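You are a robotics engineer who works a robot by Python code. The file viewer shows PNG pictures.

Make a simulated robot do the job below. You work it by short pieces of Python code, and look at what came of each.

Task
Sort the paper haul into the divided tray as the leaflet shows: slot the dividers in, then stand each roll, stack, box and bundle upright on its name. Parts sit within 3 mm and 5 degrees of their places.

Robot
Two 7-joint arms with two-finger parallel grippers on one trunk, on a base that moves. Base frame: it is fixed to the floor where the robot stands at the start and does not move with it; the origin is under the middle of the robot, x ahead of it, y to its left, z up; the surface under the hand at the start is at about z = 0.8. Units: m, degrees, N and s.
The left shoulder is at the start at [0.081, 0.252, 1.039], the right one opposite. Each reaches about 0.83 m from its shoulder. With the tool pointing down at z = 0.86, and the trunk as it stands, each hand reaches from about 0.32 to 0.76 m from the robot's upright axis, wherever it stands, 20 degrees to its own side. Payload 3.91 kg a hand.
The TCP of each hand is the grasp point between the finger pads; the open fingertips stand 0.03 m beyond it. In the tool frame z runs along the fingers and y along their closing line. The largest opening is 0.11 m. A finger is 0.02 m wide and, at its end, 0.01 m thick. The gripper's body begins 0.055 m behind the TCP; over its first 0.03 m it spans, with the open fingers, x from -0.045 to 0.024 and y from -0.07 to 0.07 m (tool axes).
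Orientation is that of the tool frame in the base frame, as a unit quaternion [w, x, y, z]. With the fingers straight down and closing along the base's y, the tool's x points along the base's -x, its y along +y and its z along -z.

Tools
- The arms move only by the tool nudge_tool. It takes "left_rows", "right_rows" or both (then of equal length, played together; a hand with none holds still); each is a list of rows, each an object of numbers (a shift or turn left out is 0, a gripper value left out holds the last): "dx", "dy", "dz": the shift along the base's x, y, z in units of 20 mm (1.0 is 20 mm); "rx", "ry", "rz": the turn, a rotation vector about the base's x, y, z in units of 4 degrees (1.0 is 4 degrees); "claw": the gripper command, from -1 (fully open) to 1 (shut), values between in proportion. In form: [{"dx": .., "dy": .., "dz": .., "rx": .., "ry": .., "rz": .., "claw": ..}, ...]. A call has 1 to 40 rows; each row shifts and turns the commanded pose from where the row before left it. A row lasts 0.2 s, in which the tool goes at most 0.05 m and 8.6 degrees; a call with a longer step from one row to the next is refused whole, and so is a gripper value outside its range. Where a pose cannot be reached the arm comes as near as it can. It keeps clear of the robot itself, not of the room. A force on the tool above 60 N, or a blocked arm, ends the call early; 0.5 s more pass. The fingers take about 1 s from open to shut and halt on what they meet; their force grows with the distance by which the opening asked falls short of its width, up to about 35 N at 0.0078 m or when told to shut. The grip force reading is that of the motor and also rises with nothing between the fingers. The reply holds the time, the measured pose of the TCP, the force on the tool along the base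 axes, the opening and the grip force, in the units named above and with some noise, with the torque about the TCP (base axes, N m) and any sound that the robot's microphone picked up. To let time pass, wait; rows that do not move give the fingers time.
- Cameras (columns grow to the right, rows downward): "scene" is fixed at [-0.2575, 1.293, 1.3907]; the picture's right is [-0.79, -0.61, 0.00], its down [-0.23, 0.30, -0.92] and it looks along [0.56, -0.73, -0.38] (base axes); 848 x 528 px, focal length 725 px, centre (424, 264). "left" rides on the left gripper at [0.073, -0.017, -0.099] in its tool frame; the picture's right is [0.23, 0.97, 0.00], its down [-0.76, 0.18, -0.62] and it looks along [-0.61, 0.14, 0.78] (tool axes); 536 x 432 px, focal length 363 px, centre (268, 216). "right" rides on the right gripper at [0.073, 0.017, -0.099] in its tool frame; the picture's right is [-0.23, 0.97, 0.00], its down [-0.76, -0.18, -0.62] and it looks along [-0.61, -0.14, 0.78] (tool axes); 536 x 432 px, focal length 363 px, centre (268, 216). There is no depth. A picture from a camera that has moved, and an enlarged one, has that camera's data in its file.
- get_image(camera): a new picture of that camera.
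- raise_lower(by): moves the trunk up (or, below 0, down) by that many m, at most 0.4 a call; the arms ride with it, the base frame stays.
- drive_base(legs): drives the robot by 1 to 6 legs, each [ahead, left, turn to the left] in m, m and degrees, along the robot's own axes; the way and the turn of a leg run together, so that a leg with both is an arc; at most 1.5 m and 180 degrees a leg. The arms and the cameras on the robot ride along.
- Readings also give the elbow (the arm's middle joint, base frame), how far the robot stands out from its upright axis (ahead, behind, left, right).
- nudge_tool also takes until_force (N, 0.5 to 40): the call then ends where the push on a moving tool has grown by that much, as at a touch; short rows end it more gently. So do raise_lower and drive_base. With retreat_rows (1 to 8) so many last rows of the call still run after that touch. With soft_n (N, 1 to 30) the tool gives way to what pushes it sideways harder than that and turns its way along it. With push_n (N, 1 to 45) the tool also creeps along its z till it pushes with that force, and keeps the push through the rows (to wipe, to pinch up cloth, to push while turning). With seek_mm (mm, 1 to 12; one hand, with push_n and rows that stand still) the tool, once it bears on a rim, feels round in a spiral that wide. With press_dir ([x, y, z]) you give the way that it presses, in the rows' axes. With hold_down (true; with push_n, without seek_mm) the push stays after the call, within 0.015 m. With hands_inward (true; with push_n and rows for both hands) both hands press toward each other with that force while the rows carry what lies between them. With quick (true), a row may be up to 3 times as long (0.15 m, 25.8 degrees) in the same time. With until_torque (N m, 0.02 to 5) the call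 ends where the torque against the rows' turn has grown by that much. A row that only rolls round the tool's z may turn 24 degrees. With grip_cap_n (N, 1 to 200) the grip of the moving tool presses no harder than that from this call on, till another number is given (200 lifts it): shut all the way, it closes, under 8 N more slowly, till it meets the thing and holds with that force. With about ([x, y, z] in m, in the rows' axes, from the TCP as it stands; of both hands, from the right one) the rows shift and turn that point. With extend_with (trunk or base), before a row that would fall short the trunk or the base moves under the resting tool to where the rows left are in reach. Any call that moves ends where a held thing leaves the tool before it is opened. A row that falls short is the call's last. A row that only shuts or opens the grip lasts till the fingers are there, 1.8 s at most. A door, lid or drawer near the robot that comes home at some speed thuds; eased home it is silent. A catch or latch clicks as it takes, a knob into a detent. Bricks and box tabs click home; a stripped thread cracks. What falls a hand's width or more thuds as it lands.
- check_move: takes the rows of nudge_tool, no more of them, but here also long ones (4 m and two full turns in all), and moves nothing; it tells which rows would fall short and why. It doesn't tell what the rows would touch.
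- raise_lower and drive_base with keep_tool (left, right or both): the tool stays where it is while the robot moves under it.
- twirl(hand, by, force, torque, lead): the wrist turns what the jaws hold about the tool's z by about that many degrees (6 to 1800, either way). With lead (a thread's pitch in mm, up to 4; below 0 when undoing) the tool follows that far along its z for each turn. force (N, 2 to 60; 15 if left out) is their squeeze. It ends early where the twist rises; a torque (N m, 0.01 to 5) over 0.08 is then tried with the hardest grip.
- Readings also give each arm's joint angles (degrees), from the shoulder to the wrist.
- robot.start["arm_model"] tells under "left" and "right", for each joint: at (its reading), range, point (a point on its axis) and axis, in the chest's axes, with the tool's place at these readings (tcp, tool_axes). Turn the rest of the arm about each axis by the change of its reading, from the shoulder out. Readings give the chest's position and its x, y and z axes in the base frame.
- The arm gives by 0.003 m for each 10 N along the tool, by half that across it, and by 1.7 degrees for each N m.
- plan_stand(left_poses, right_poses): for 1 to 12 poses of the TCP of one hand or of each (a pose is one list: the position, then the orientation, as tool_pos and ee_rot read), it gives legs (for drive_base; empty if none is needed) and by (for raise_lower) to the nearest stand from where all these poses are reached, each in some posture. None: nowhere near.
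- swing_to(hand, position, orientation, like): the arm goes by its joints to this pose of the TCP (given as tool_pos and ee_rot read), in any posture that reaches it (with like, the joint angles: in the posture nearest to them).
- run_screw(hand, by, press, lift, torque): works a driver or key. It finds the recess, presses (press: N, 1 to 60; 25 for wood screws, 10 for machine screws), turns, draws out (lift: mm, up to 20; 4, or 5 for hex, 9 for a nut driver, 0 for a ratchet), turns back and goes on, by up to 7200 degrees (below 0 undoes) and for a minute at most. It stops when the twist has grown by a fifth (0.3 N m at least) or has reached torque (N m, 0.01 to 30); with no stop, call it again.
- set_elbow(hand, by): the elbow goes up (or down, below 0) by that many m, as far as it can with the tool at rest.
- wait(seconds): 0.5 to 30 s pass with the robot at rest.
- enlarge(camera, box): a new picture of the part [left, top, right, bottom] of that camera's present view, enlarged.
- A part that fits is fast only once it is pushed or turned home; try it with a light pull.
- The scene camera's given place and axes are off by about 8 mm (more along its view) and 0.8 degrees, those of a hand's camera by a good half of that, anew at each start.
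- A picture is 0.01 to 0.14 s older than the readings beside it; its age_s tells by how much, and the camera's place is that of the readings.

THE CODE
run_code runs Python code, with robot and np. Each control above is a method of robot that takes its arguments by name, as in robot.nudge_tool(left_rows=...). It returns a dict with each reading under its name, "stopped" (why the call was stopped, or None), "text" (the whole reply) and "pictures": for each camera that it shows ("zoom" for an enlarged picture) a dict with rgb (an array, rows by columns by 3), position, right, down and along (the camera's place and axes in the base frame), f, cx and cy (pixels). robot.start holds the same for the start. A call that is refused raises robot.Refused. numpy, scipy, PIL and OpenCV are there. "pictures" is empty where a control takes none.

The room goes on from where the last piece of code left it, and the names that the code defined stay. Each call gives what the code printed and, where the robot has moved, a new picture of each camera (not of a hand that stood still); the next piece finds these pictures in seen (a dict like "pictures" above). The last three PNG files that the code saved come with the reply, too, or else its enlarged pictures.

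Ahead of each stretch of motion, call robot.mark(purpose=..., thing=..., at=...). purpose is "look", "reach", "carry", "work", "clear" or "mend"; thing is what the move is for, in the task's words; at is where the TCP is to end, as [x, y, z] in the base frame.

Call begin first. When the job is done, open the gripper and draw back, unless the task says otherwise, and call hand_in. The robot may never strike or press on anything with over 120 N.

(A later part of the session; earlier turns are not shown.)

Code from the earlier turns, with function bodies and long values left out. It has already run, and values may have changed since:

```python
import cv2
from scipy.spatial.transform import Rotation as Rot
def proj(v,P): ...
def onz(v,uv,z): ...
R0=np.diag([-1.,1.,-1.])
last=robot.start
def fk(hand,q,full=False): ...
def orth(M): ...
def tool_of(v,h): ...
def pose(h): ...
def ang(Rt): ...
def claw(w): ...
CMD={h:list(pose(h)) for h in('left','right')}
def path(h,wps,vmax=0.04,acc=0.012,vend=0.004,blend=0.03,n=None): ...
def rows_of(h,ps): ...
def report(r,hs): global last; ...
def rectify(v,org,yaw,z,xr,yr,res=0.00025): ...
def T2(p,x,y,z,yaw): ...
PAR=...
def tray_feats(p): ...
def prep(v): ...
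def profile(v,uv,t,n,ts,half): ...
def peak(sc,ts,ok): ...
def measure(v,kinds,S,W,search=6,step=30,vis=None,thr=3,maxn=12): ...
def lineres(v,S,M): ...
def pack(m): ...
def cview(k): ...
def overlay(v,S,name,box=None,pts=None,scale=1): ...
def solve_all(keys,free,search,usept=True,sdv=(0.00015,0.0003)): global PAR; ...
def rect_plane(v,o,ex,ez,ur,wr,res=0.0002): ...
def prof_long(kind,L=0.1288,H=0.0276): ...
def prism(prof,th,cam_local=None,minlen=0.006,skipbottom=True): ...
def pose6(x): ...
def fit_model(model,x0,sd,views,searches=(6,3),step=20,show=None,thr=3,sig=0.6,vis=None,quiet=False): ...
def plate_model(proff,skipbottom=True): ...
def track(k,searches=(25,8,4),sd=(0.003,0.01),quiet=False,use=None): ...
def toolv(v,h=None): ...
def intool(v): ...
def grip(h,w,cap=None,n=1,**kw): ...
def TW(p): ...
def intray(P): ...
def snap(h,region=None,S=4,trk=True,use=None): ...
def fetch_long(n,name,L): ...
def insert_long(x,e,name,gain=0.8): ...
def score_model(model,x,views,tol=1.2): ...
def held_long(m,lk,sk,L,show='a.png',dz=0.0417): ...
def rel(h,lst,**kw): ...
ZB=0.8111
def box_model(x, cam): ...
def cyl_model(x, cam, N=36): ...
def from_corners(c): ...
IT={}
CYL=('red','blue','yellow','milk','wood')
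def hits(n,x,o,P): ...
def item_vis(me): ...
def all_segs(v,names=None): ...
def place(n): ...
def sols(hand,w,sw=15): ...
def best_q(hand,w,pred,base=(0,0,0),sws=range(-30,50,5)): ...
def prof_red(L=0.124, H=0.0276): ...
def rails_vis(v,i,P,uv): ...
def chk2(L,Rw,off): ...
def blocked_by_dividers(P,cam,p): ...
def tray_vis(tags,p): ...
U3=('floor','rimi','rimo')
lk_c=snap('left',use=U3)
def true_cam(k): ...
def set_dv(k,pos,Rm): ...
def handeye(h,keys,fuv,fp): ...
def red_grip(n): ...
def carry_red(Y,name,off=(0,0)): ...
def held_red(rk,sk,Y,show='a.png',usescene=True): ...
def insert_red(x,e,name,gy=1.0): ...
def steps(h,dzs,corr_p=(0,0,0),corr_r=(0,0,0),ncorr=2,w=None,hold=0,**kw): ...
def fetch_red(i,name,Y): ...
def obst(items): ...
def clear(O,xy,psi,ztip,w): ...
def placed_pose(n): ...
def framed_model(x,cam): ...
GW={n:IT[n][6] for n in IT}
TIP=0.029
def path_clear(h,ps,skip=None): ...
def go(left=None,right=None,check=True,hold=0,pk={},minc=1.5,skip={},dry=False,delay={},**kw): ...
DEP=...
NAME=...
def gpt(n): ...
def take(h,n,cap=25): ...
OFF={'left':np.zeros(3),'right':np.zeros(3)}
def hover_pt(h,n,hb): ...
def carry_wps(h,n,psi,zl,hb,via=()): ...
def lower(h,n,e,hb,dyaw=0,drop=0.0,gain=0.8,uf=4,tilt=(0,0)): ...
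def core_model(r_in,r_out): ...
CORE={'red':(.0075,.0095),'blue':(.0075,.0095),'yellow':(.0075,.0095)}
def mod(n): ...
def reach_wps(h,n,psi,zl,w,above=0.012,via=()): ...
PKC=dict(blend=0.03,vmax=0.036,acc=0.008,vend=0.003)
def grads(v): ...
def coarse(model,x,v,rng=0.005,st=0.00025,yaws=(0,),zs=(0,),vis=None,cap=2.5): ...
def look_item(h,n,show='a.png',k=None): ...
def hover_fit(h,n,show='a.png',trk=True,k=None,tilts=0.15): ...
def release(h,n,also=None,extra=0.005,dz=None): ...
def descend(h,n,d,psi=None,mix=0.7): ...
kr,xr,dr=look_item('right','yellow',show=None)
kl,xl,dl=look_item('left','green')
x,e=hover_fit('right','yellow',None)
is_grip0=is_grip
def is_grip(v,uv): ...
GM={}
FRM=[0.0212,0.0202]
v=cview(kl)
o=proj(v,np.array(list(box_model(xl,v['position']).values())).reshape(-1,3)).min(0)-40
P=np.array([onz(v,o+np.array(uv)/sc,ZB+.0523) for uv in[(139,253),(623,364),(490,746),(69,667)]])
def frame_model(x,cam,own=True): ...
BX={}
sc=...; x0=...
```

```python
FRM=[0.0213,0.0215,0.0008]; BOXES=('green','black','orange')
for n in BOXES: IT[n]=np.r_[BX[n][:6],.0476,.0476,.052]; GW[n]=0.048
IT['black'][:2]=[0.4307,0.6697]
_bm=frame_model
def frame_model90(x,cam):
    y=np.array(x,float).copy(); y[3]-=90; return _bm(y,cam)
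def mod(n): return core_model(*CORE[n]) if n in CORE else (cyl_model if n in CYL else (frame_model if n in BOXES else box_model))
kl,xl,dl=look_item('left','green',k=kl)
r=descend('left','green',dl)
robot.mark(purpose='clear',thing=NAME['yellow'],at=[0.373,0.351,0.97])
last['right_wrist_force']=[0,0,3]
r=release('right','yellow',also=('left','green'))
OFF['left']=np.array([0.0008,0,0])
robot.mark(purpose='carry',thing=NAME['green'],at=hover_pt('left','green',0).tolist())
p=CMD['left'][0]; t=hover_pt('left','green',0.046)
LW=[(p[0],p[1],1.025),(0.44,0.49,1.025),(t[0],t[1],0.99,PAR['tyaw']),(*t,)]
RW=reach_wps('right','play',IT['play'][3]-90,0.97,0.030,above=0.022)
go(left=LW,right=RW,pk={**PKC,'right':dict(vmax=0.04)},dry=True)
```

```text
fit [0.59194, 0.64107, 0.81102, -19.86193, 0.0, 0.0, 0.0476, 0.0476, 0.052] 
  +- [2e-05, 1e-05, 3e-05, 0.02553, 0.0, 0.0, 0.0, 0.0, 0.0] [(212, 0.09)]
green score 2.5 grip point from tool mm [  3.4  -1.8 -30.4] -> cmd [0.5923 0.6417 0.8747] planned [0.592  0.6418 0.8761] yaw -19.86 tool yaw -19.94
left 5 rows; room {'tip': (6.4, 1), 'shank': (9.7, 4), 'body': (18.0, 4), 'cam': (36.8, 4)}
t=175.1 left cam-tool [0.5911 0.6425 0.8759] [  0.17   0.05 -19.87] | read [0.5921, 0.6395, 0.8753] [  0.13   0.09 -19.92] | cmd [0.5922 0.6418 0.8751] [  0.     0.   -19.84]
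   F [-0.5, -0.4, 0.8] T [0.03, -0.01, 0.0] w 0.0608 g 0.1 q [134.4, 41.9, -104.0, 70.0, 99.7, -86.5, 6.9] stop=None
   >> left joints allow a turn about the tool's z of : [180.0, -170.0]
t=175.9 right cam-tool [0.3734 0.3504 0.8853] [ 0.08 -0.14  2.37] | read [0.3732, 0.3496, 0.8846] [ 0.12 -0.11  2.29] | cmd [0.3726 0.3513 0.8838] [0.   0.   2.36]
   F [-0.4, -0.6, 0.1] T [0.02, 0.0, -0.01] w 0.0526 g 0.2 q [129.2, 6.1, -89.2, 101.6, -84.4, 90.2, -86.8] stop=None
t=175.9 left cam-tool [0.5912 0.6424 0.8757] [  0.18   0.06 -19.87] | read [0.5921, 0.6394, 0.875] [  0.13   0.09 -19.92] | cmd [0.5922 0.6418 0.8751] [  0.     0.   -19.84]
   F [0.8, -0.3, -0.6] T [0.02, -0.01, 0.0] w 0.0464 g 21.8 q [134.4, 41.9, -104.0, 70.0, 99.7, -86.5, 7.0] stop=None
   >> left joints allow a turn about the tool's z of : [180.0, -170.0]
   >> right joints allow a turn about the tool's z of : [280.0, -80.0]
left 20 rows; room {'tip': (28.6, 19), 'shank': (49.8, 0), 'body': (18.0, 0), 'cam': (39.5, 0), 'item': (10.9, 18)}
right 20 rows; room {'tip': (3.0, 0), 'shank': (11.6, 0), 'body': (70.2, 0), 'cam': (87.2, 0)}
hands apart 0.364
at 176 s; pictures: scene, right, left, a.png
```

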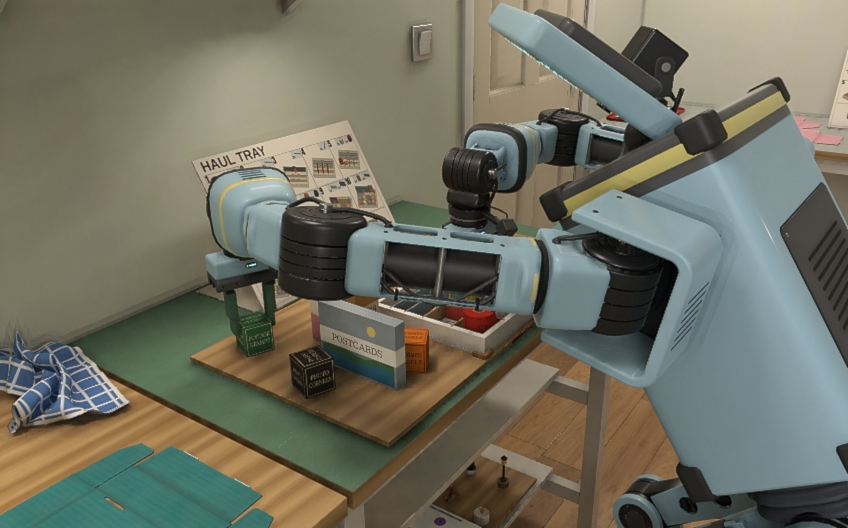

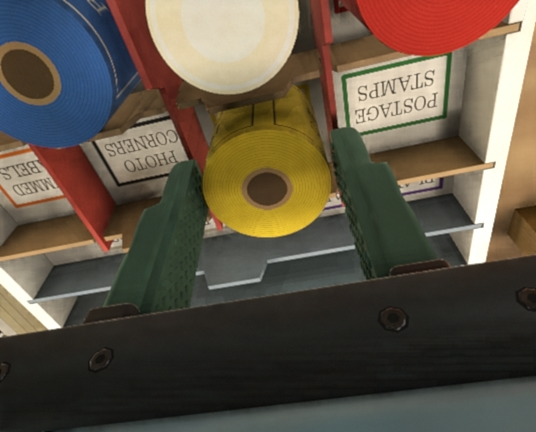

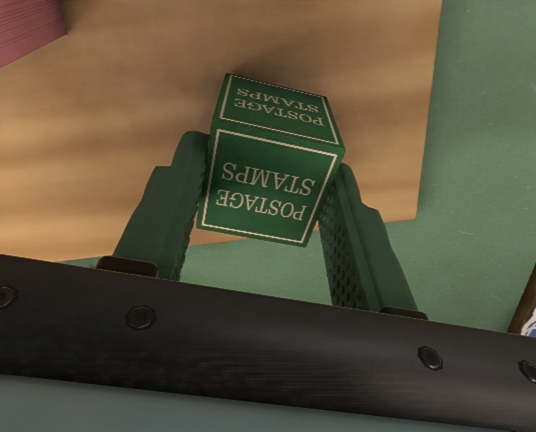

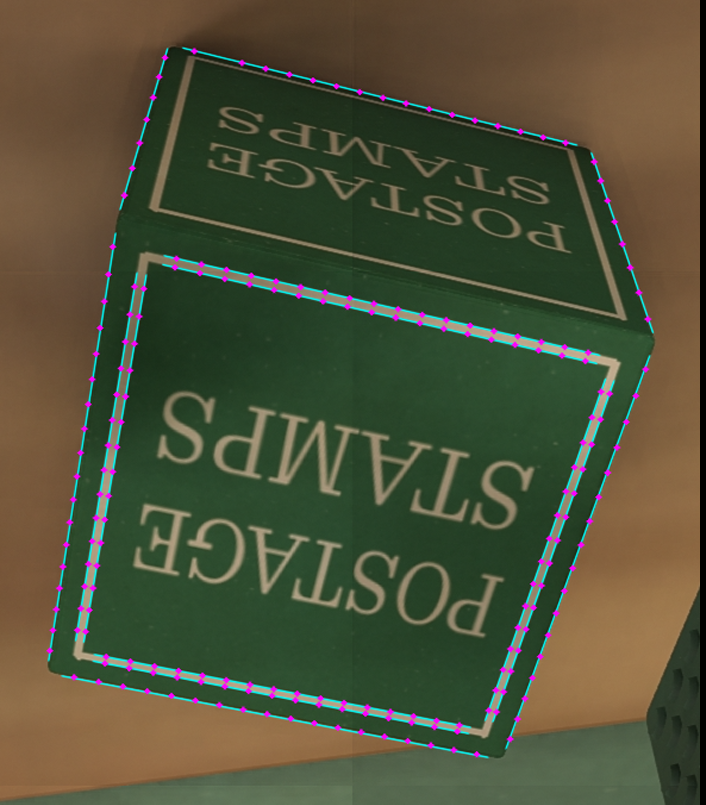

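```python
def hover_fit(h,n,show='a.png',trk=True,k=None,tilts=0.15,zs=(-.001,0,.001),rng=0.004):
    old=IT.pop(n); p0,Rt0=pose(h); a=ang(Rt0); guess=np.array(old,float).copy(); yo=0 if n in BOXES else 90
    guess[:3]=p0+[0,0,-TIP+DEP[n]-old[8]]; guess[3:6]=[0 if n in CYL else a[2]+yo,0,0]; IT[n]=guess
    try:
        k=k or snap(h,use=U3,trk=trk); v=cview(k); p,Rt=toolv(v); a=ang(Rt); guess[:3]=p+Rt@[0,-0.0005 if h=='left' else 0,TIP-DEP[n]+old[8]]
        if n not in CYL: guess[3]=a[2]+yo
        def vis(v,i,P,uv): return (not is_grip(v,uv)) and P[2]>PAR['tz']+0.03 and not any(hits(m,y,v['position'],P) for m,y in IT.items() if m!=n)
        g2,sc=coarse(mod(n),guess,v,rng,zs=zs,vis=vis)
        x=fit_model(mod(n),g2,[.001,.001,.001,0 if n in CYL else .3,tilts,tilts,0,0,0],[v],searches=(4,2.5),vis=vis,thr=1.2,show=show)
    finally: IT[n]=old
    e=intray(x[:3])-intray(place(n)); top=intray(x[:3]+pose6(x)[0][:,2]*x[8])-intray(place(n)); LASTK[0]=k
    print(n,'score',round(sc,2),'bottom off mm',(e*1000).round(2),'top',(top[:2]*1000).round(2),'tilt',x[4:6].round(2),'dyaw',round((x[3]-PAR['tyaw']+45)%90-45,2),'in tool',(Rt.T@(x[:3]-p)*1000).round(2),'tool-cmd',((p-CMD[h][0])*1000).round(2),a.round(2))
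    return x,e
LASTK=[None]
r=go(left=LW,right=RW,pk={**PKC,'right':dict(vmax=0.04)})
x,e=hover_fit('left','green','b.png')
kr,xr,dr=look_item('right','play')
```

```text
left 20 rows; room {'tip': (28.6, 19), 'shank': (49.8, 0), 'body': (18.0, 0), 'cam': (39.5, 0), 'item': (10.9, 18)}
right 20 rows; room {'tip': (3.0, 0), 'shank': (11.6, 0), 'body': (70.2, 0), 'cam': (87.2, 0)}
hands apart 0.364
t=180.2 left cam-tool [0.3709 0.4145 0.9294] [0.15 0.29 2.11] | read [0.3723, 0.4144, 0.9293] [0.22 0.35 2.18] | cmd [0.372  0.4149 0.9281] [0.   0.   2.36]
   F [-0.4, -0.5, 0.0] T [0.0, 0.0, -0.01] w 0.046 g 21.0 q [148.1, 34.1, -101.2, 120.9, 109.0, -82.5, 85.7] stop=None
t=180.2 right cam-tool [ 0.3149 -0.0201  0.9252] [ -0.15  -0.07 -83.85] | read [0.315, -0.0205, 0.9257] [ -0.08  -0.09 -83.92] | cmd [ 0.3148 -0.02    0.9249] [  0.     0.   -84.06]
   F [-0.7, 0.7, -0.1] T [0.01, 0.0, 0.0] w 0.0296 g 0.0 q [135.6, 77.0, -85.2, 136.6, -76.3, 99.2, -35.3] stop=None
   >> left joints allow a turn about the tool's z of : [260.0, -90.0]
   >> right joints allow a turn about the tool's z of : [200.0, -130.0]
track l59 53 med 0.06 p80 0.14 d [ 1.18 -0.01  0.54 -0.17 -0.8   1.36] +- [0.3  0.33 0.16 1.27 1.19 0.48]
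fit [0.37234, 0.41551, 0.86362, 2.0701, -0.37884, 0.01031, 0.0476, 0.0476, 0.052] 
  +- [2e-05, 4e-05, 3e-05, 0.03481, 0.01748, 0.04565, 0.0, 0.0, 0.0] [(161, 0.18)]
green score 2.5 bottom off mm [ 1.21  0.54 46.51] top [0.86 0.53] tilt [-0.38  0.01] dyaw -0.28 in tool [-1.69 -0.41 65.34] tool-cmd [-1.    0.76  0.86] [0.16 0.28 2.02]
fit [0.31537, -0.02056, 0.81174, 5.66874, 0.0, 0.0, 0.01975, 0.08933, 0.06276] 
  +- [1e-05, 3e-05, 0.00012, 0.01763, 0.0, 0.0, 0.0, 0.0, 0.0] [(109, 0.15)]
play score 2.37 grip point from tool mm [  0.4  -0.5 -38.7] -> cmd [ 0.3153 -0.0205  0.8862] planned [ 0.3148 -0.02    0.8859] yaw 5.67 tool yaw -83.85
at 180 s; pictures: scene, right, left, b.png, a.png
```

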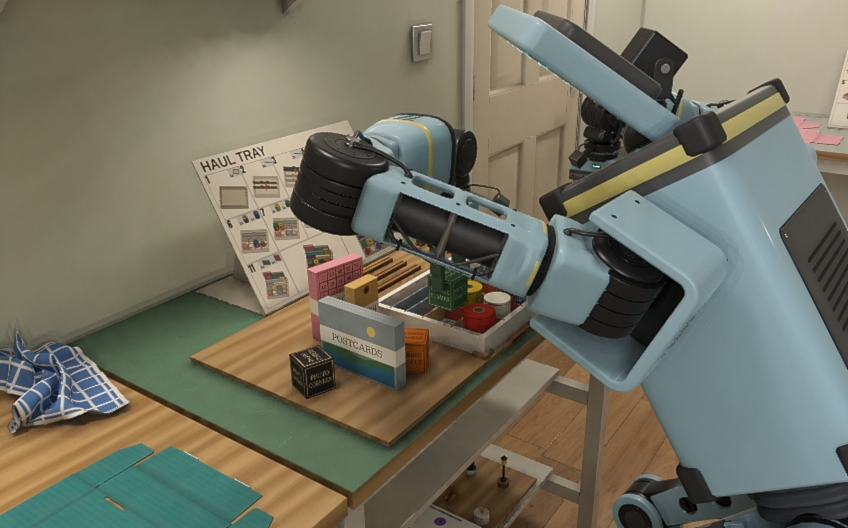

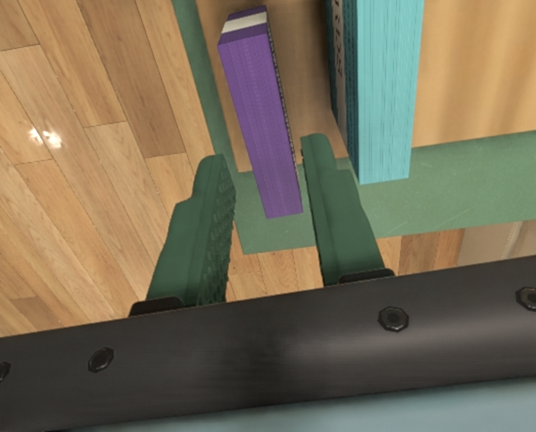

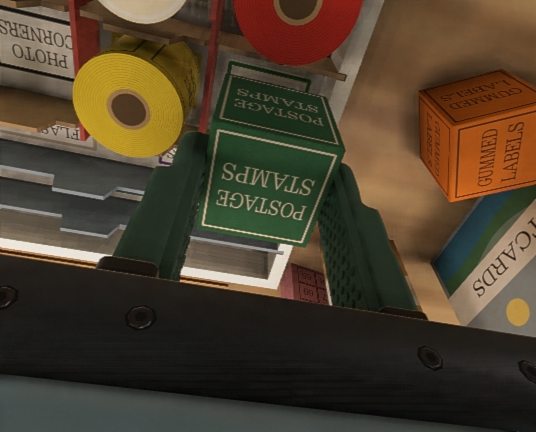

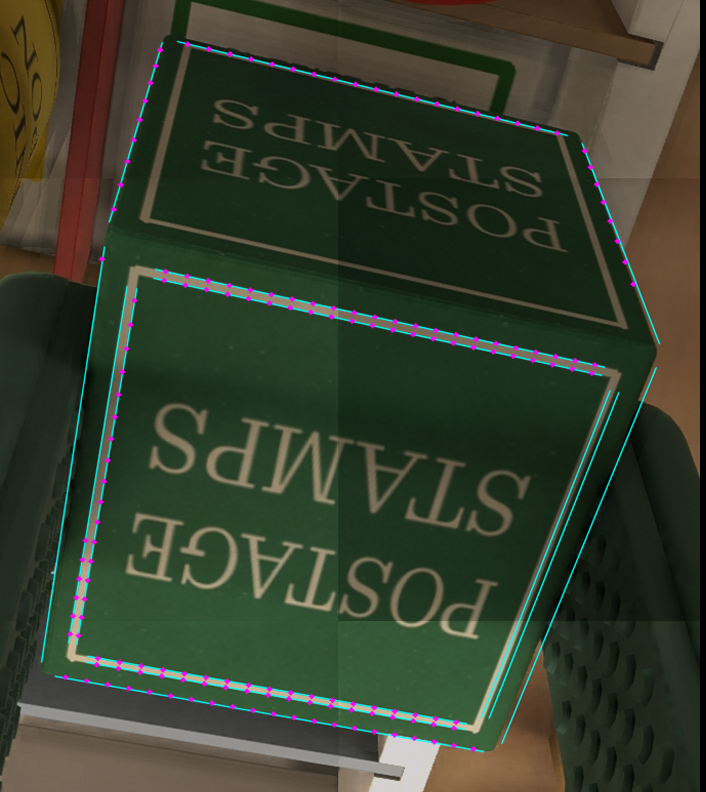

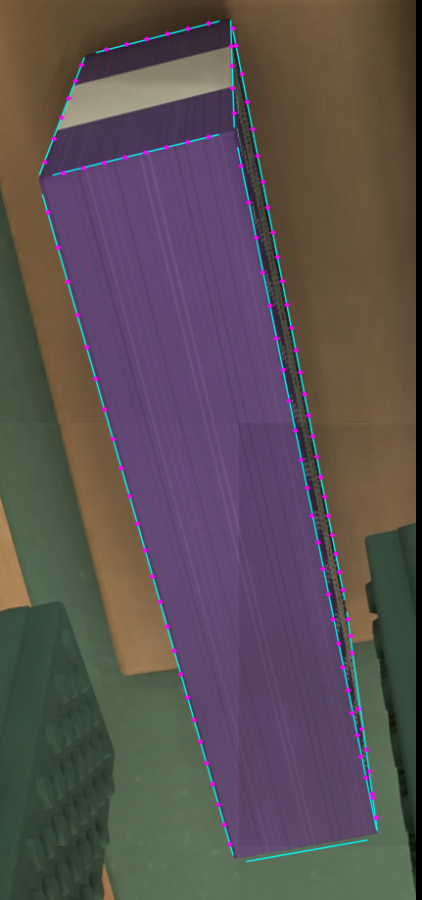

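```python
r=lower('left','green',np.array([0.001,0,0]),0.0455,gain=0.8)
x,e=hover_fit('left','green','b.png',zs=(-.002,-.001,0,.001,.002))
```

```text
t=183.2 left cam-tool [0.3705 0.4136 0.8812] [0.2  0.29 2.05] | read [0.3713, 0.4141, 0.8822] [0.22 0.35 2.18] | cmd [0.3712 0.4149 0.8811] [0.   0.   2.36]
   F [0.5, -0.4, 0.4] T [0.01, 0.03, 0.02] w 0.046 g 21.8 q [144.0, 33.7, -105.2, 122.7, 102.6, -78.3, 87.5] stop=None
   >> left joints allow a turn about the tool's z of : [260.0, -90.0]
went down 0.0471 of 0.0455
track l61 14 med 0.13 p80 0.19 d [ 2.66  0.87 -0.15  0.16 -1.48 -0.14] +- [0.44 0.5  0.26 3.37 2.11 1.59]
fit [0.37251, 0.41595, 0.81597, 2.05675, -0.7622, -0.03846, 0.0476, 0.0476, 0.052] 
  +- [9e-05, 7e-05, 7e-05, 0.04358, 0.05592, 0.0812, 0.0, 0.0, 0.0] [(145, 0.35)]
green score 2.48 bottom off mm [ 1.39  0.97 -1.15] top [0.7  1.01] tilt [-0.76 -0.04] dyaw -0.3 in tool [-2.37 -0.46 65.88] tool-cmd [-0.72  1.29  0.74] [0.12 0.28 2.  ]
at 183 s; pictures: scene, left, b.png
```

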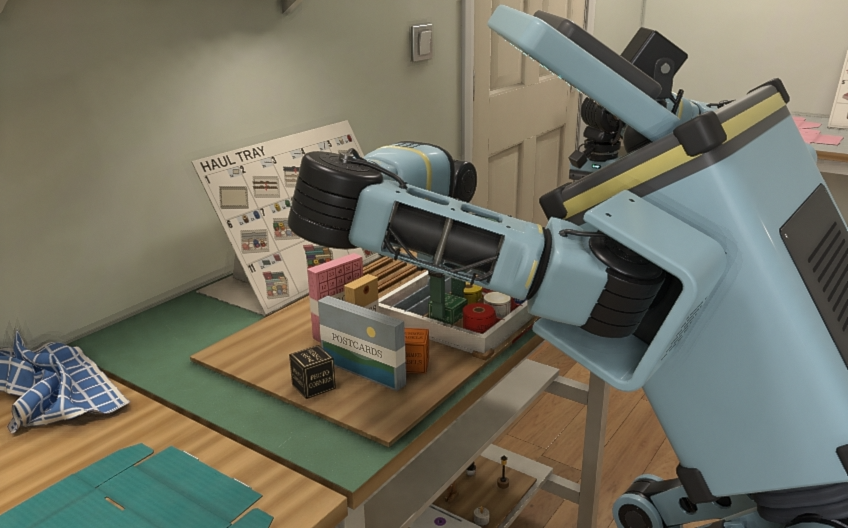

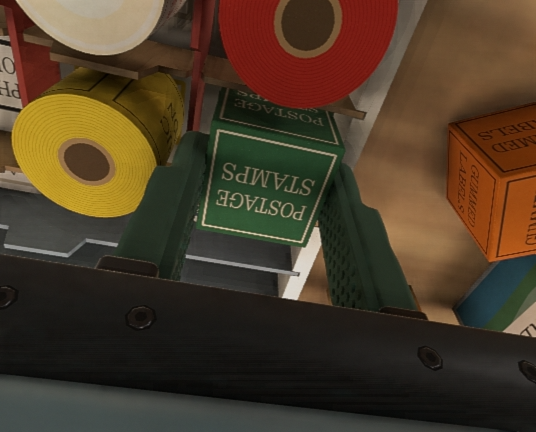

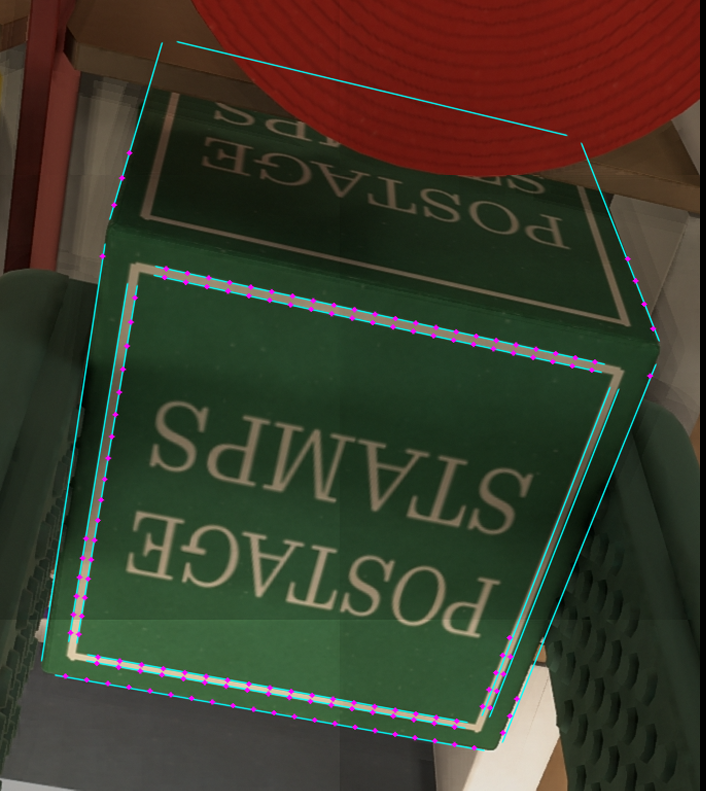

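```python
def finger_hits(v,P,uv):
    h=v['cam']; u,w_=uv/v['S']
    if h=='right': u=536-u
    if w_>250+u*0.148: return True
    w=v['rd'][h+'_width']; p,Rt=toolv(v); a=Rt.T@(v['position']-p); b=Rt.T@(P-p); d=b-a; y0=-0.0004 if h=='left' else 0
    for s in(-1,1):
        for(z0,z1,th,hw) in((.003,.030,.0125,.011),(-.055,.004,.019,.012)):
            ys=sorted([y0+s*(w/2+.0003),y0+s*(w/2+th)]); lo=np.array([-hw,ys[0],z0]); hi=np.array([hw,ys[1],z1])
            with np.errstate(all='ignore'): t1=(lo-a)/d; t2=(hi-a)/d
            a0,a1=np.minimum(t1,t2).max(),np.maximum(t1,t2).min()
            if a0<a1 and a0<0.985: return True
    return False
def hover_fit(h,n,show='a.png',trk=True,k=None,tilts=0.15,zs=(-.002,-.001,0,.001,.002),rng=0.004):
    old=IT.pop(n); p0,Rt0=pose(h); a=ang(Rt0); guess=np.array(old,float).copy(); yo=0 if n in BOXES else 90
    guess[:3]=p0+[0,0,-TIP+DEP[n]-old[8]]; guess[3:6]=[0 if n in CYL else a[2]+yo,0,0]; IT[n]=guess
    try:
        if k is None:
            k=snap(h,trk=False)
            if trk: track(k,searches=(18,8,4),sd=(0.0012,0.003),use=U3)
        v=cview(k); p,Rt=toolv(v); a=ang(Rt); guess[:3]=p+Rt@[0,-0.0005 if h=='left' else 0,TIP-DEP[n]+old[8]]
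        if n not in CYL: guess[3:6]=Rot.from_matrix(Rt@R0.T@Rot.from_euler('z',yo,degrees=True).as_matrix()).as_euler('ZYX',degrees=True)
        def vis(v,i,P,uv): return (not finger_hits(v,P,uv)) and P[2]>PAR['tz']+0.03 and not any(hits(m,y,v['position'],P) for m,y in IT.items() if m!=n)
        g2,sc=coarse(mod(n),guess,v,rng,zs=zs,vis=vis)
        x=fit_model(mod(n),g2,[.001,.001,.001,0 if n in CYL else .3,tilts,tilts,0,0,0],[v],searches=(4,2.5),vis=vis,thr=1.2,show=show)
    finally: IT[n]=old
    e=intray(x[:3])-intray(place(n)); top=intray(x[:3]+pose6(x)[0][:,2]*x[8])-intray(place(n)); LASTK[0]=k
    print(n,'score',round(sc,2),'bottom off mm',(e*1000).round(2),'top',(top[:2]*1000).round(2),'tilt',x[4:6].round(2),'dyaw',round((x[3]-PAR['tyaw']+45)%90-45,2),'in tool',(Rt.T@(x[:3]-p)*1000).round(2),'tool-cmd',((p-CMD[h][0])*1000).round(2),a.round(2))
    return x,e
x,e=hover_fit('left','green',None,k=LASTK[0])
robot.mark(purpose='clear',thing=NAME['green'],at=[0.371,0.415,0.975])
r=release('left','green',extra=0.0035)
robot.mark(purpose='reach',thing=NAME['black'],at=gpt('black').tolist())
r=go(left=reach_wps('left','black',72.0,0.978,0.062),pk={**PKC,'vmax':0.04},minc=0.5)
kl,xl,dl=look_item('left','black')
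```

```text
fit [0.3729, 0.41574, 0.81559, 1.94137, -0.94624, -0.24091, 0.0476, 0.0476, 0.052] 
  +- [5e-05, 7e-05, 4e-05, 0.03482, 0.0411, 0.07117, 0.0, 0.0, 0.0] [(196, 0.4)]
green score 2.3 bottom off mm [ 1.77  0.75 -1.53] top [0.91 0.98] tilt [-0.95 -0.24] dyaw -0.41 in tool [-2.76 -0.67 66.25] tool-cmd [-0.72  1.29  0.74] [0.12 0.28 2.  ]
t=183.8 left cam-tool [0.3701 0.4151 0.8811] [0.2  0.25 2.61] | read [0.3713, 0.414, 0.8822] [0.11 0.35 2.64] | cmd [0.3712 0.4149 0.8811] [0.   0.   2.36]
   F [0.4, -0.6, 0.0] T [0.01, 0.01, -0.01] w 0.0511 g 0.0 q [144.0, 33.7, -105.2, 122.7, 102.6, -78.2, 88.1] stop=None
   >> left joints allow a turn about the tool's z of : [260.0, -90.0]
left 18 rows; room {'tip': (1.9, 0), 'shank': (8.7, 0), 'body': (44.5, 17), 'cam': (59.1, 17)}
t=187.7 left cam-tool [0.4295 0.6692 0.9055] [-0.14  0.2  71.8 ] | read [0.4294, 0.6685, 0.9055] [-0.13  0.19 72.02] | cmd [0.4307 0.6697 0.9041] [ 0.  0. 72.]
   F [0.8, -0.5, 0.3] T [0.0, 0.0, 0.03] w 0.0614 g 0.0 q [146.7, 68.6, -107.5, 111.4, 99.3, -90.8, 113.6] stop=None
   >> left joints allow a turn about the tool's z of : [280.0, -60.0]
fit [0.43157, 0.6682, 0.81192, 71.87502, 0.0, 0.0, 0.0476, 0.0476, 0.052] 
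  +- [1e-05, 2e-05, 3e-05, 0.02475, 0.0, 0.0, 0.0, 0.0, 0.0] [(216, 0.14)]
black score 2.5 grip point from tool mm [  2.1  -1.  -28.6] -> cmd [0.4328 0.6687 0.8755] planned [0.4307 0.6697 0.8761] yaw 71.88 tool yaw 71.8
at 188 s; pictures: scene, left, a.png
```

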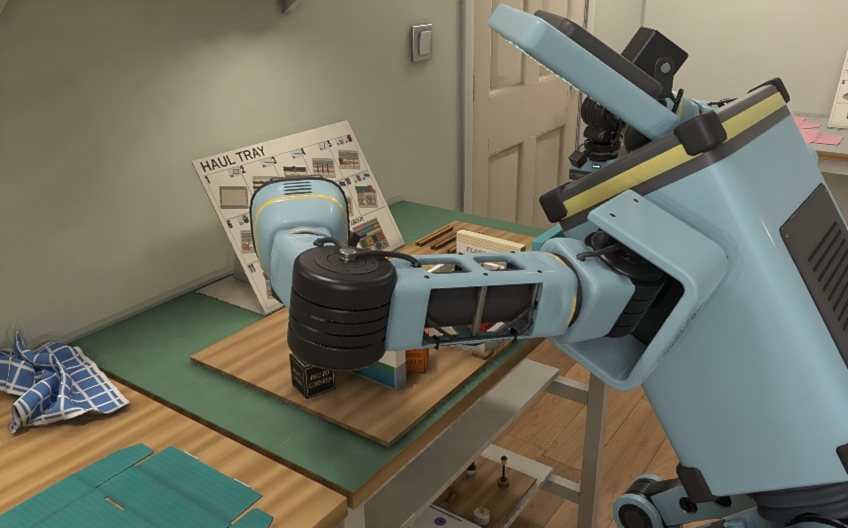

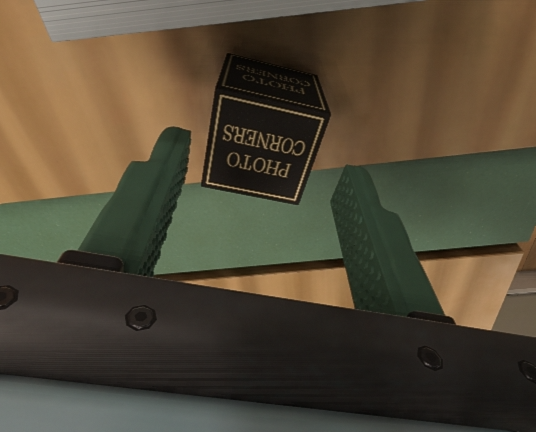

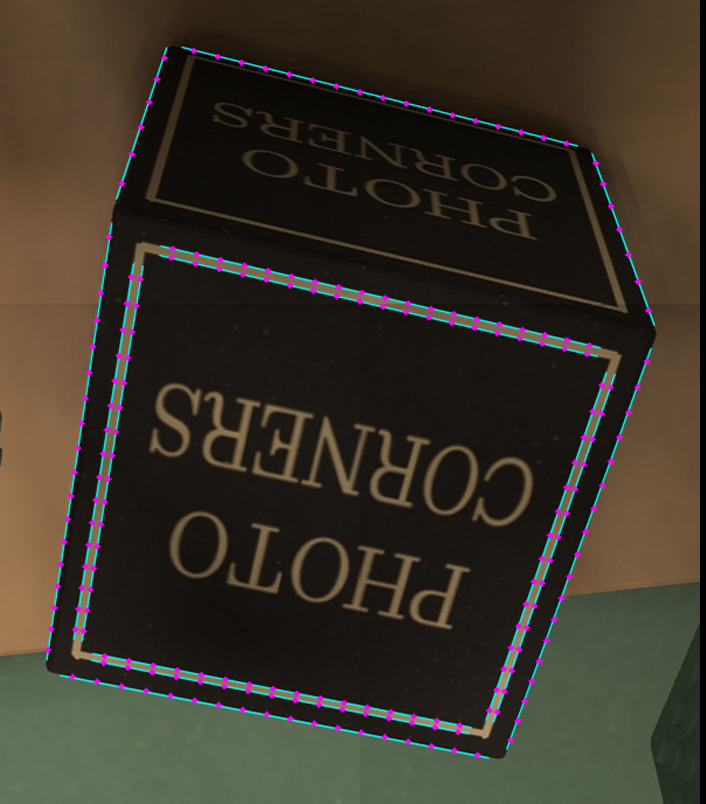

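```python
r=descend('left','black',dl); take('left','black')
OFF['left']=np.array([0.0,-0.0003,0])
robot.mark(purpose='carry',thing=NAME['black'],at=hover_pt('left','black',0).tolist())
p=CMD['left'][0]; t=hover_pt('left','black',0.046)
r=go(left=[(p[0],p[1],1.008),(0.41,0.54,1.008),(t[0],t[1],0.975,PAR['tyaw']),(*t,)],pk=PKC,minc=4)
x,e=hover_fit('left','black','b.png')
```

```text
left 5 rows; room {'tip': (5.6, 4), 'shank': (9.4, 4), 'body': (19.8, 4), 'cam': (30.7, 4)}
t=189.1 left cam-tool [0.4305 0.6691 0.8756] [-0.23  0.07 71.86] | read [0.4319, 0.6675, 0.8763] [-0.2   0.28 71.86] | cmd [0.4321 0.669  0.8757] [ 0.  0. 72.]
   F [-0.5, 1.0, -0.1] T [-0.03, -0.01, 0.02] w 0.0614 g 0.0 q [143.2, 68.7, -108.4, 111.9, 96.6, -87.3, 113.8] stop=None
   >> left joints allow a turn about the tool's z of : [280.0, -60.0]
t=190.5 left cam-tool [0.4304 0.6692 0.8756] [-0.24  0.06 71.86] | read [0.4319, 0.6676, 0.8763] [-0.2   0.28 71.86] | cmd [0.4321 0.669  0.8757] [ 0.  0. 72.]
   F [-0.2, -0.3, 0.0] T [0.02, -0.01, -0.01] w 0.0465 g 19.7 q [143.2, 68.7, -108.4, 111.9, 96.6, -87.3, 113.8] stop=None
   >> left joints allow a turn about the tool's z of : [280.0, -60.0]
left 23 rows; room {'tip': (28.7, 22), 'shank': (36.0, 0), 'body': (22.3, 0), 'cam': (34.1, 0), 'item': (6.7, 22)}
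t=195.5 left cam-tool [0.3756 0.2894 0.9276] [0.33 0.07 2.5 ] | read [0.3759, 0.288, 0.9291] [0.23 0.12 2.64] | cmd [0.3763 0.289  0.9281] [0.   0.   2.36]
   F [0.9, 0.3, -0.8] T [-0.03, -0.02, 0.03] w 0.0461 g 19.7 q [140.7, 12.7, -93.2, 105.8, 106.2, -86.4, 94.7] stop=None
   >> left joints allow a turn about the tool's z of : [270.0, -90.0]
track l63 73 med 0.11 p80 0.26 d [ 1.32  0.26 -0.04 -0.13 -0.94 -0.97] +- [0.2  0.27 0.06 1.02 0.66 0.49]
fit [0.37652, 0.2907, 0.86153, 2.62107, 0.00547, 0.30634, 0.0476, 0.0476, 0.052] 
  +- [2e-05, 4e-05, 3e-05, 0.02548, 0.01899, 0.04666, 0.0, 0.0, 0.0] [(190, 0.17)]
black score 2.32 bottom off mm [ 0.26  1.39 44.41] top [0.26 1.12] tilt [0.01 0.31] dyaw 0.27 in tool [-1.14 -0.29 66.31] tool-cmd [-0.91  1.64 -0.28] [0.26 0.04 2.51]
at 196 s; pictures: scene, left, b.png
```

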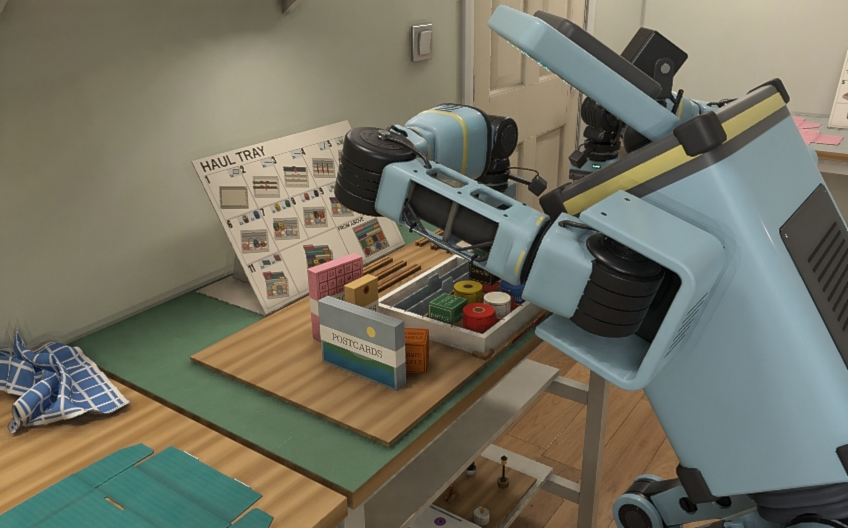

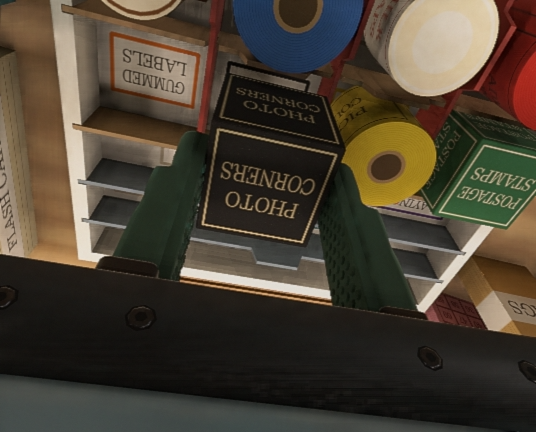

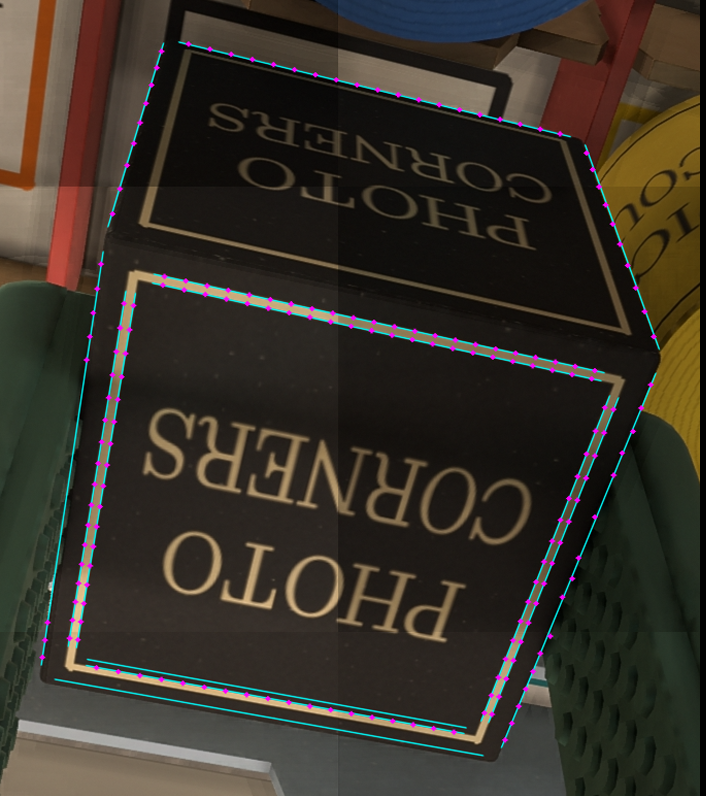

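```python
r=lower('left','black',np.array([0.0,0.0013,0]),0.0455,gain=1.0)
x,e=hover_fit('left','black','b.png',zs=(-.0015,-.001,-.0005,0,.0005,.001,.0015))
```

```text
t=198.5 left cam-tool [0.3757 0.2881 0.8822] [0.29 0.03 2.65] | read [0.3765, 0.287, 0.8827] [0.23 0.12 2.86] | cmd [0.3764 0.2877 0.8811] [0.   0.   2.36]
   F [0.4, -0.5, 0.0] T [0.04, 0.02, 0.03] w 0.0461 g 19.6 q [136.4, 12.1, -96.5, 107.0, 100.8, -83.1, 96.2] stop=None
   >> left joints allow a turn about the tool's z of : [270.0, -90.0]
went down 0.0464 of 0.0455
track l64 54 med 0.15 p80 0.37 d [ 0.79 -0.7   0.51  0.18 -1.53  0.73] +- [0.15 0.28 0.06 1.34 0.56 0.79]
fit [0.37767, 0.2883, 0.81526, 2.46872, -1.27874, -0.08272, 0.0476, 0.0476, 0.052] 
  +- [6e-05, 7e-05, 4e-05, 0.03286, 0.04223, 0.07073, 0.0, 0.0, 0.0] [(202, 0.38)]
black score 2.35 bottom off mm [ 1.31 -1.05 -1.86] top [ 0.14 -0.98] tilt [-1.28 -0.08] dyaw 0.11 in tool [-2.41 -0.65 66.06] tool-cmd [-1.11  0.86  0.21] [0.24 0.03 2.56]
at 199 s; pictures: scene, left, b.png
```

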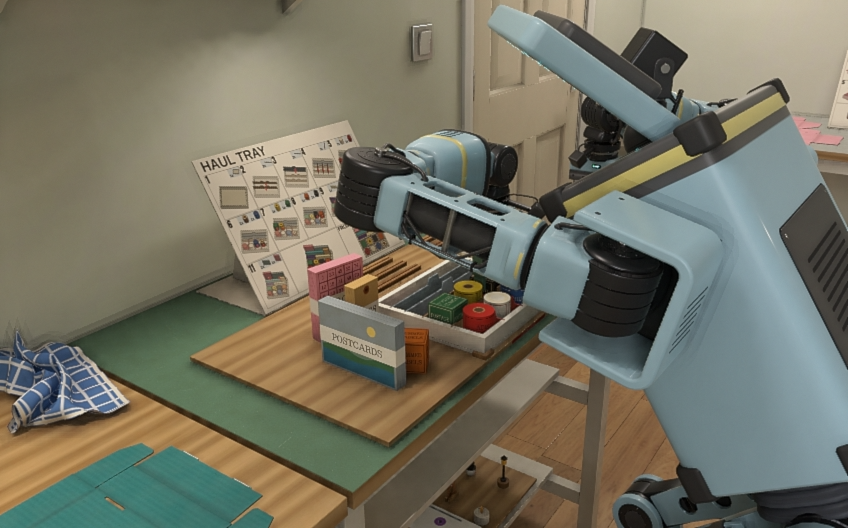

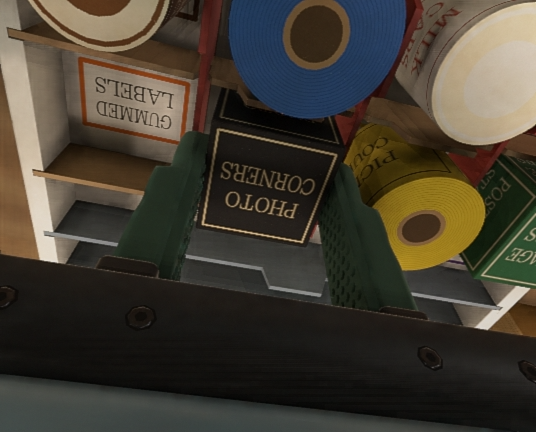

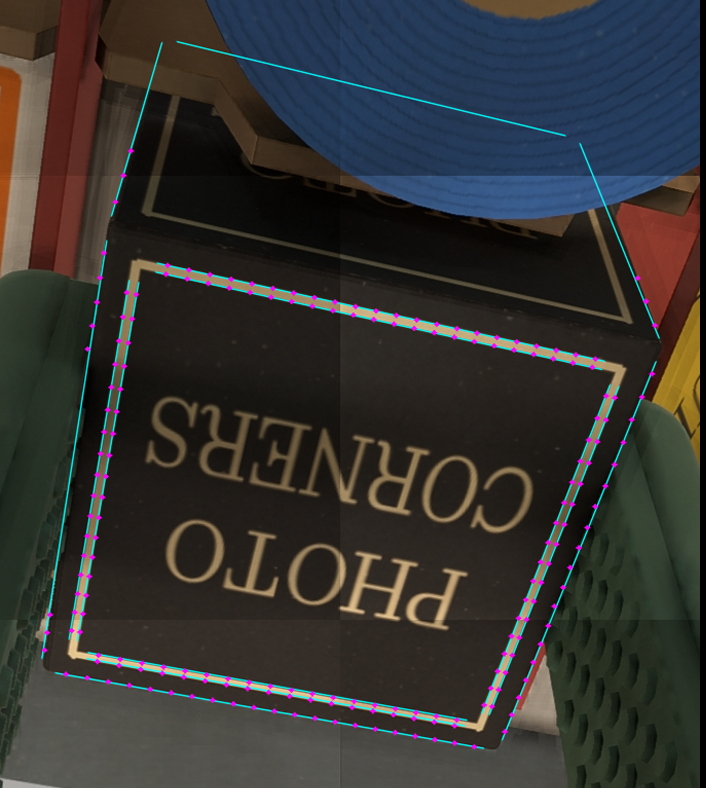

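```python
robot.mark(purpose='clear',thing=NAME['black'],at=[0.376,0.288,0.95])
r=release('left','black',extra=0.0035)
robot.mark(purpose='reach',thing=NAME['orange'],at=gpt('orange').tolist())
r=go(left=reach_wps('left','orange',IT['orange'][3],0.955,0.060),pk={**PKC,'vmax':0.04},minc=0.5)
kl,xl,dl=look_item('left','orange')
```

```text
t=199.1 left cam-tool [0.3756 0.288  0.8822] [0.29 0.03 2.64] | read [0.3764, 0.287, 0.8826] [0.23 0.12 2.86] | cmd [0.3764 0.2877 0.8811] [0.   0.   2.36]
   F [0.4, -0.6, 0.1] T [0.02, -0.01, -0.03] w 0.051 g 0.0 q [136.4, 12.1, -96.5, 107.0, 100.8, -83.1, 96.2] stop=None
   >> left joints allow a turn about the tool's z of : [270.0, -90.0]
left 16 rows; room {'tip': (0.4, 0), 'shank': (8.6, 0), 'body': (42.1, 15), 'cam': (59.1, 15)}
Traceback (most recent call last):
  File "code88", line 5, in <module>
    r=go(left=reach_wps('left','orange',IT['orange'][3],0.955,0.060),pk={**PKC,'vmax':0.04},minc=0.5)
  File "code64", line 30, in go
    assert dry or min(v[0] for v in c.values())>=minc,'too tight'
           ^^^^^^^^^^^^^^^^^^^^^^^^^^^^^^^^^^^^^^^^^^
AssertionError: too tight
at 199 s; pictures: scene, left
```

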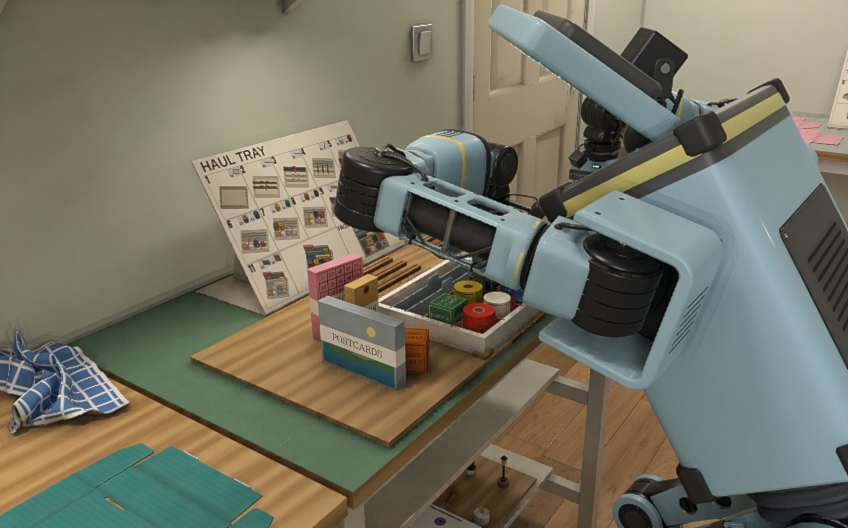

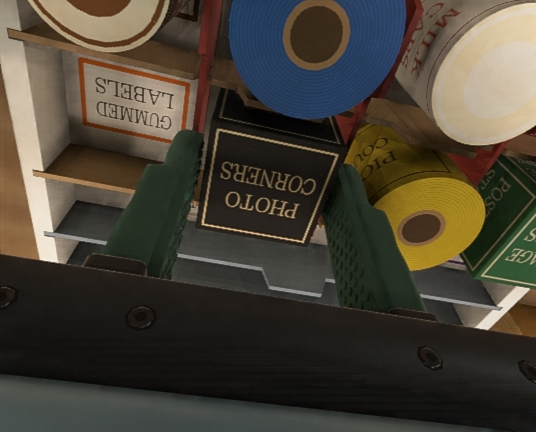

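```python
IT['black'][1]-=0.001
r=go(left=reach_wps('left','orange',IT['orange'][3],0.955,0.060),pk={**PKC,'vmax':0.04},minc=0.5)
kl,xl,dl=look_item('left','orange')
```

```text
left 16 rows; room {'tip': (1.3, 0), 'shank': (8.6, 0), 'body': (42.1, 15), 'cam': (59.1, 15)}
t=202.6 left cam-tool [0.3503 0.5363 0.9037] [  0.09  -0.05 -58.62] | read [0.3507, 0.5348, 0.9055] [  0.     0.   -58.67] | cmd [0.3523 0.5357 0.9041] [  0.     0.   -58.79]
   F [0.4, 0.5, 0.0] T [0.0, 0.01, 0.0] w 0.0601 g 0.0 q [132.1, 58.6, -87.3, 132.1, 99.7, -94.4, 15.3] stop=None
   >> left joints allow a turn about the tool's z of : [180.0, -160.0]
fit [0.35159, 0.53578, 0.81048, -58.66046, 0.0, 0.0, 0.0476, 0.0476, 0.052] 
  +- [1e-05, 1e-05, 3e-05, 0.02545, 0.0, 0.0, 0.0, 0.0, 0.0] [(217, 0.23)]
orange score 2.5 grip point from tool mm [  1.3  -0.6 -28.2] -> cmd [0.3536 0.5351 0.8759] planned [0.3523 0.5357 0.8761] yaw -58.66 tool yaw -58.62
at 203 s; pictures: scene, left, a.png
```

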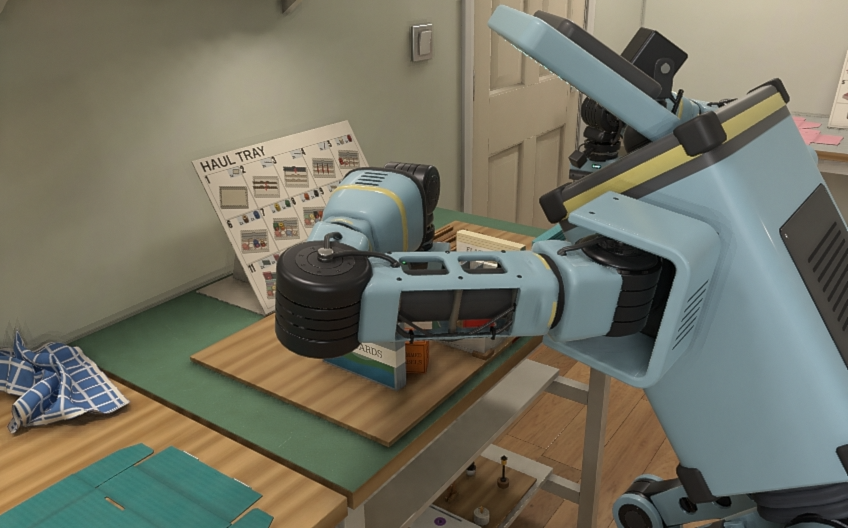

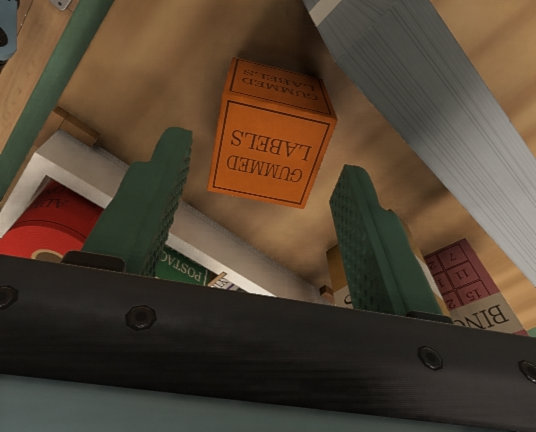

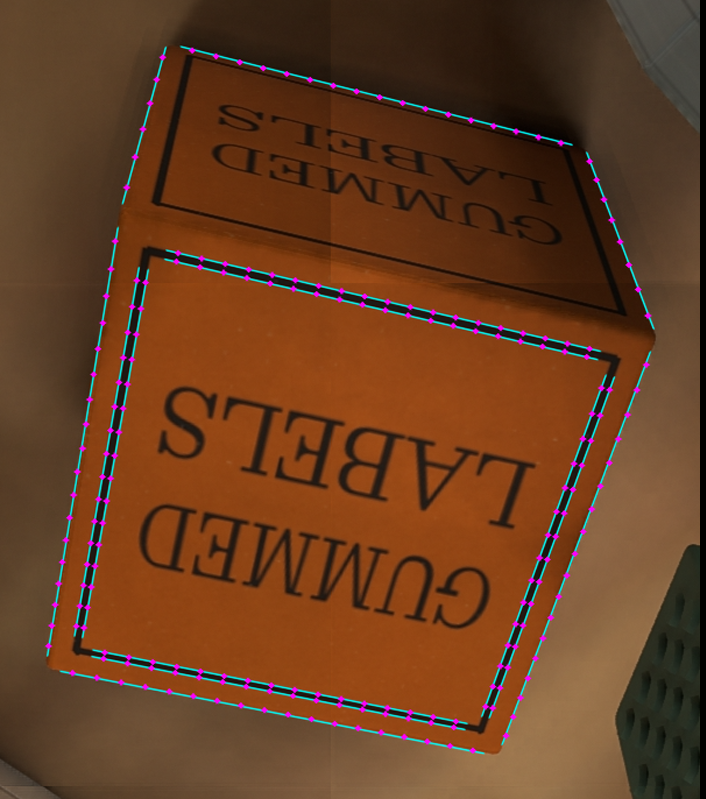

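```python
r=descend('left','orange',dl); take('left','orange')
OFF['left']=np.array([0.0,-0.0007,0])
robot.mark(purpose='carry',thing=NAME['orange'],at=hover_pt('left','orange',0).tolist())
r=go(left=carry_wps('left','orange',PAR['tyaw'],0.968,0.046),pk=PKC,minc=4)
x,e=hover_fit('left','orange','b.png',zs=(-.0015,-.001,-.0005,0,.0005,.001,.0015),tilts=0.05)
```

```text
left 5 rows; room {'tip': (5.6, 4), 'shank': (9.7, 4), 'body': (13.9, 4), 'cam': (30.9, 4)}
t=203.8 left cam-tool [0.3517 0.5351 0.8772] [  0.12   0.01 -58.75] | read [0.3512, 0.5338, 0.8761] [  0.16   0.04 -58.67] | cmd [0.3532 0.5353 0.876 ] [  0.     0.   -58.79]
   F [-0.5, -1.1, -0.3] T [0.02, -0.02, 0.0] w 0.0601 g 0.1 q [128.6, 58.7, -89.0, 132.6, 95.2, -92.1, 15.3] stop=None
   >> left joints allow a turn about the tool's z of : [180.0, -150.0]
t=204.8 left cam-tool [0.3517 0.5351 0.8772] [  0.11  -0.04 -58.75] | read [0.3512, 0.5339, 0.8762] [  0.16   0.04 -58.67] | cmd [0.3532 0.5353 0.876 ] [  0.     0.   -58.79]
   F [0.1, 0.0, -0.1] T [0.0, 0.0, -0.01] w 0.0464 g 22.7 q [128.6, 58.8, -89.0, 132.6, 95.2, -92.1, 15.3] stop=None
   >> left joints allow a turn about the tool's z of : [180.0, -150.0]
left 17 rows; room {'tip': (24.3, 0), 'shank': (19.7, 0), 'body': (17.3, 0), 'cam': (34.3, 0), 'item': (14.0, 16)}
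t=208.5 left cam-tool [0.3766 0.227  0.9275] [-0.02  0.04  2.14] | read [0.3779, 0.2244, 0.9282] [0.   0.   2.18] | cmd [0.3789 0.2255 0.9281] [0.   0.   2.36]
   F [-0.2, 0.3, -1.0] T [0.03, -0.02, -0.01] w 0.0464 g 22.9 q [141.7, 1.8, -94.0, 95.1, 107.6, -85.2, 94.1] stop=None
   >> left joints allow a turn about the tool's z of : [270.0, -90.0]
track l66 41 med 0.07 p80 0.2 d [-0.28  0.67 -0.17  0.49 -1.24  0.31] +- [0.15 0.46 0.15 1.72 0.58 0.4 ]
fit [0.37807, 0.22619, 0.8609, 2.16096, 0.19514, -0.18813, 0.0476, 0.0476, 0.052] 
  +- [2e-05, 3e-05, 3e-05, 0.02477, 0.0174, 0.0339, 0.0, 0.0, 0.0] [(188, 0.16)]
orange score 2.38 bottom off mm [-0.85  0.06 43.79] top [-0.67  0.23] tilt [ 0.2  -0.19] dyaw -0.19 in tool [-1.01 -0.43 67.15] tool-cmd [-1.81  1.2  -0.06] [-0.07  0.06  2.08]
at 209 s; pictures: scene, left, b.png
```

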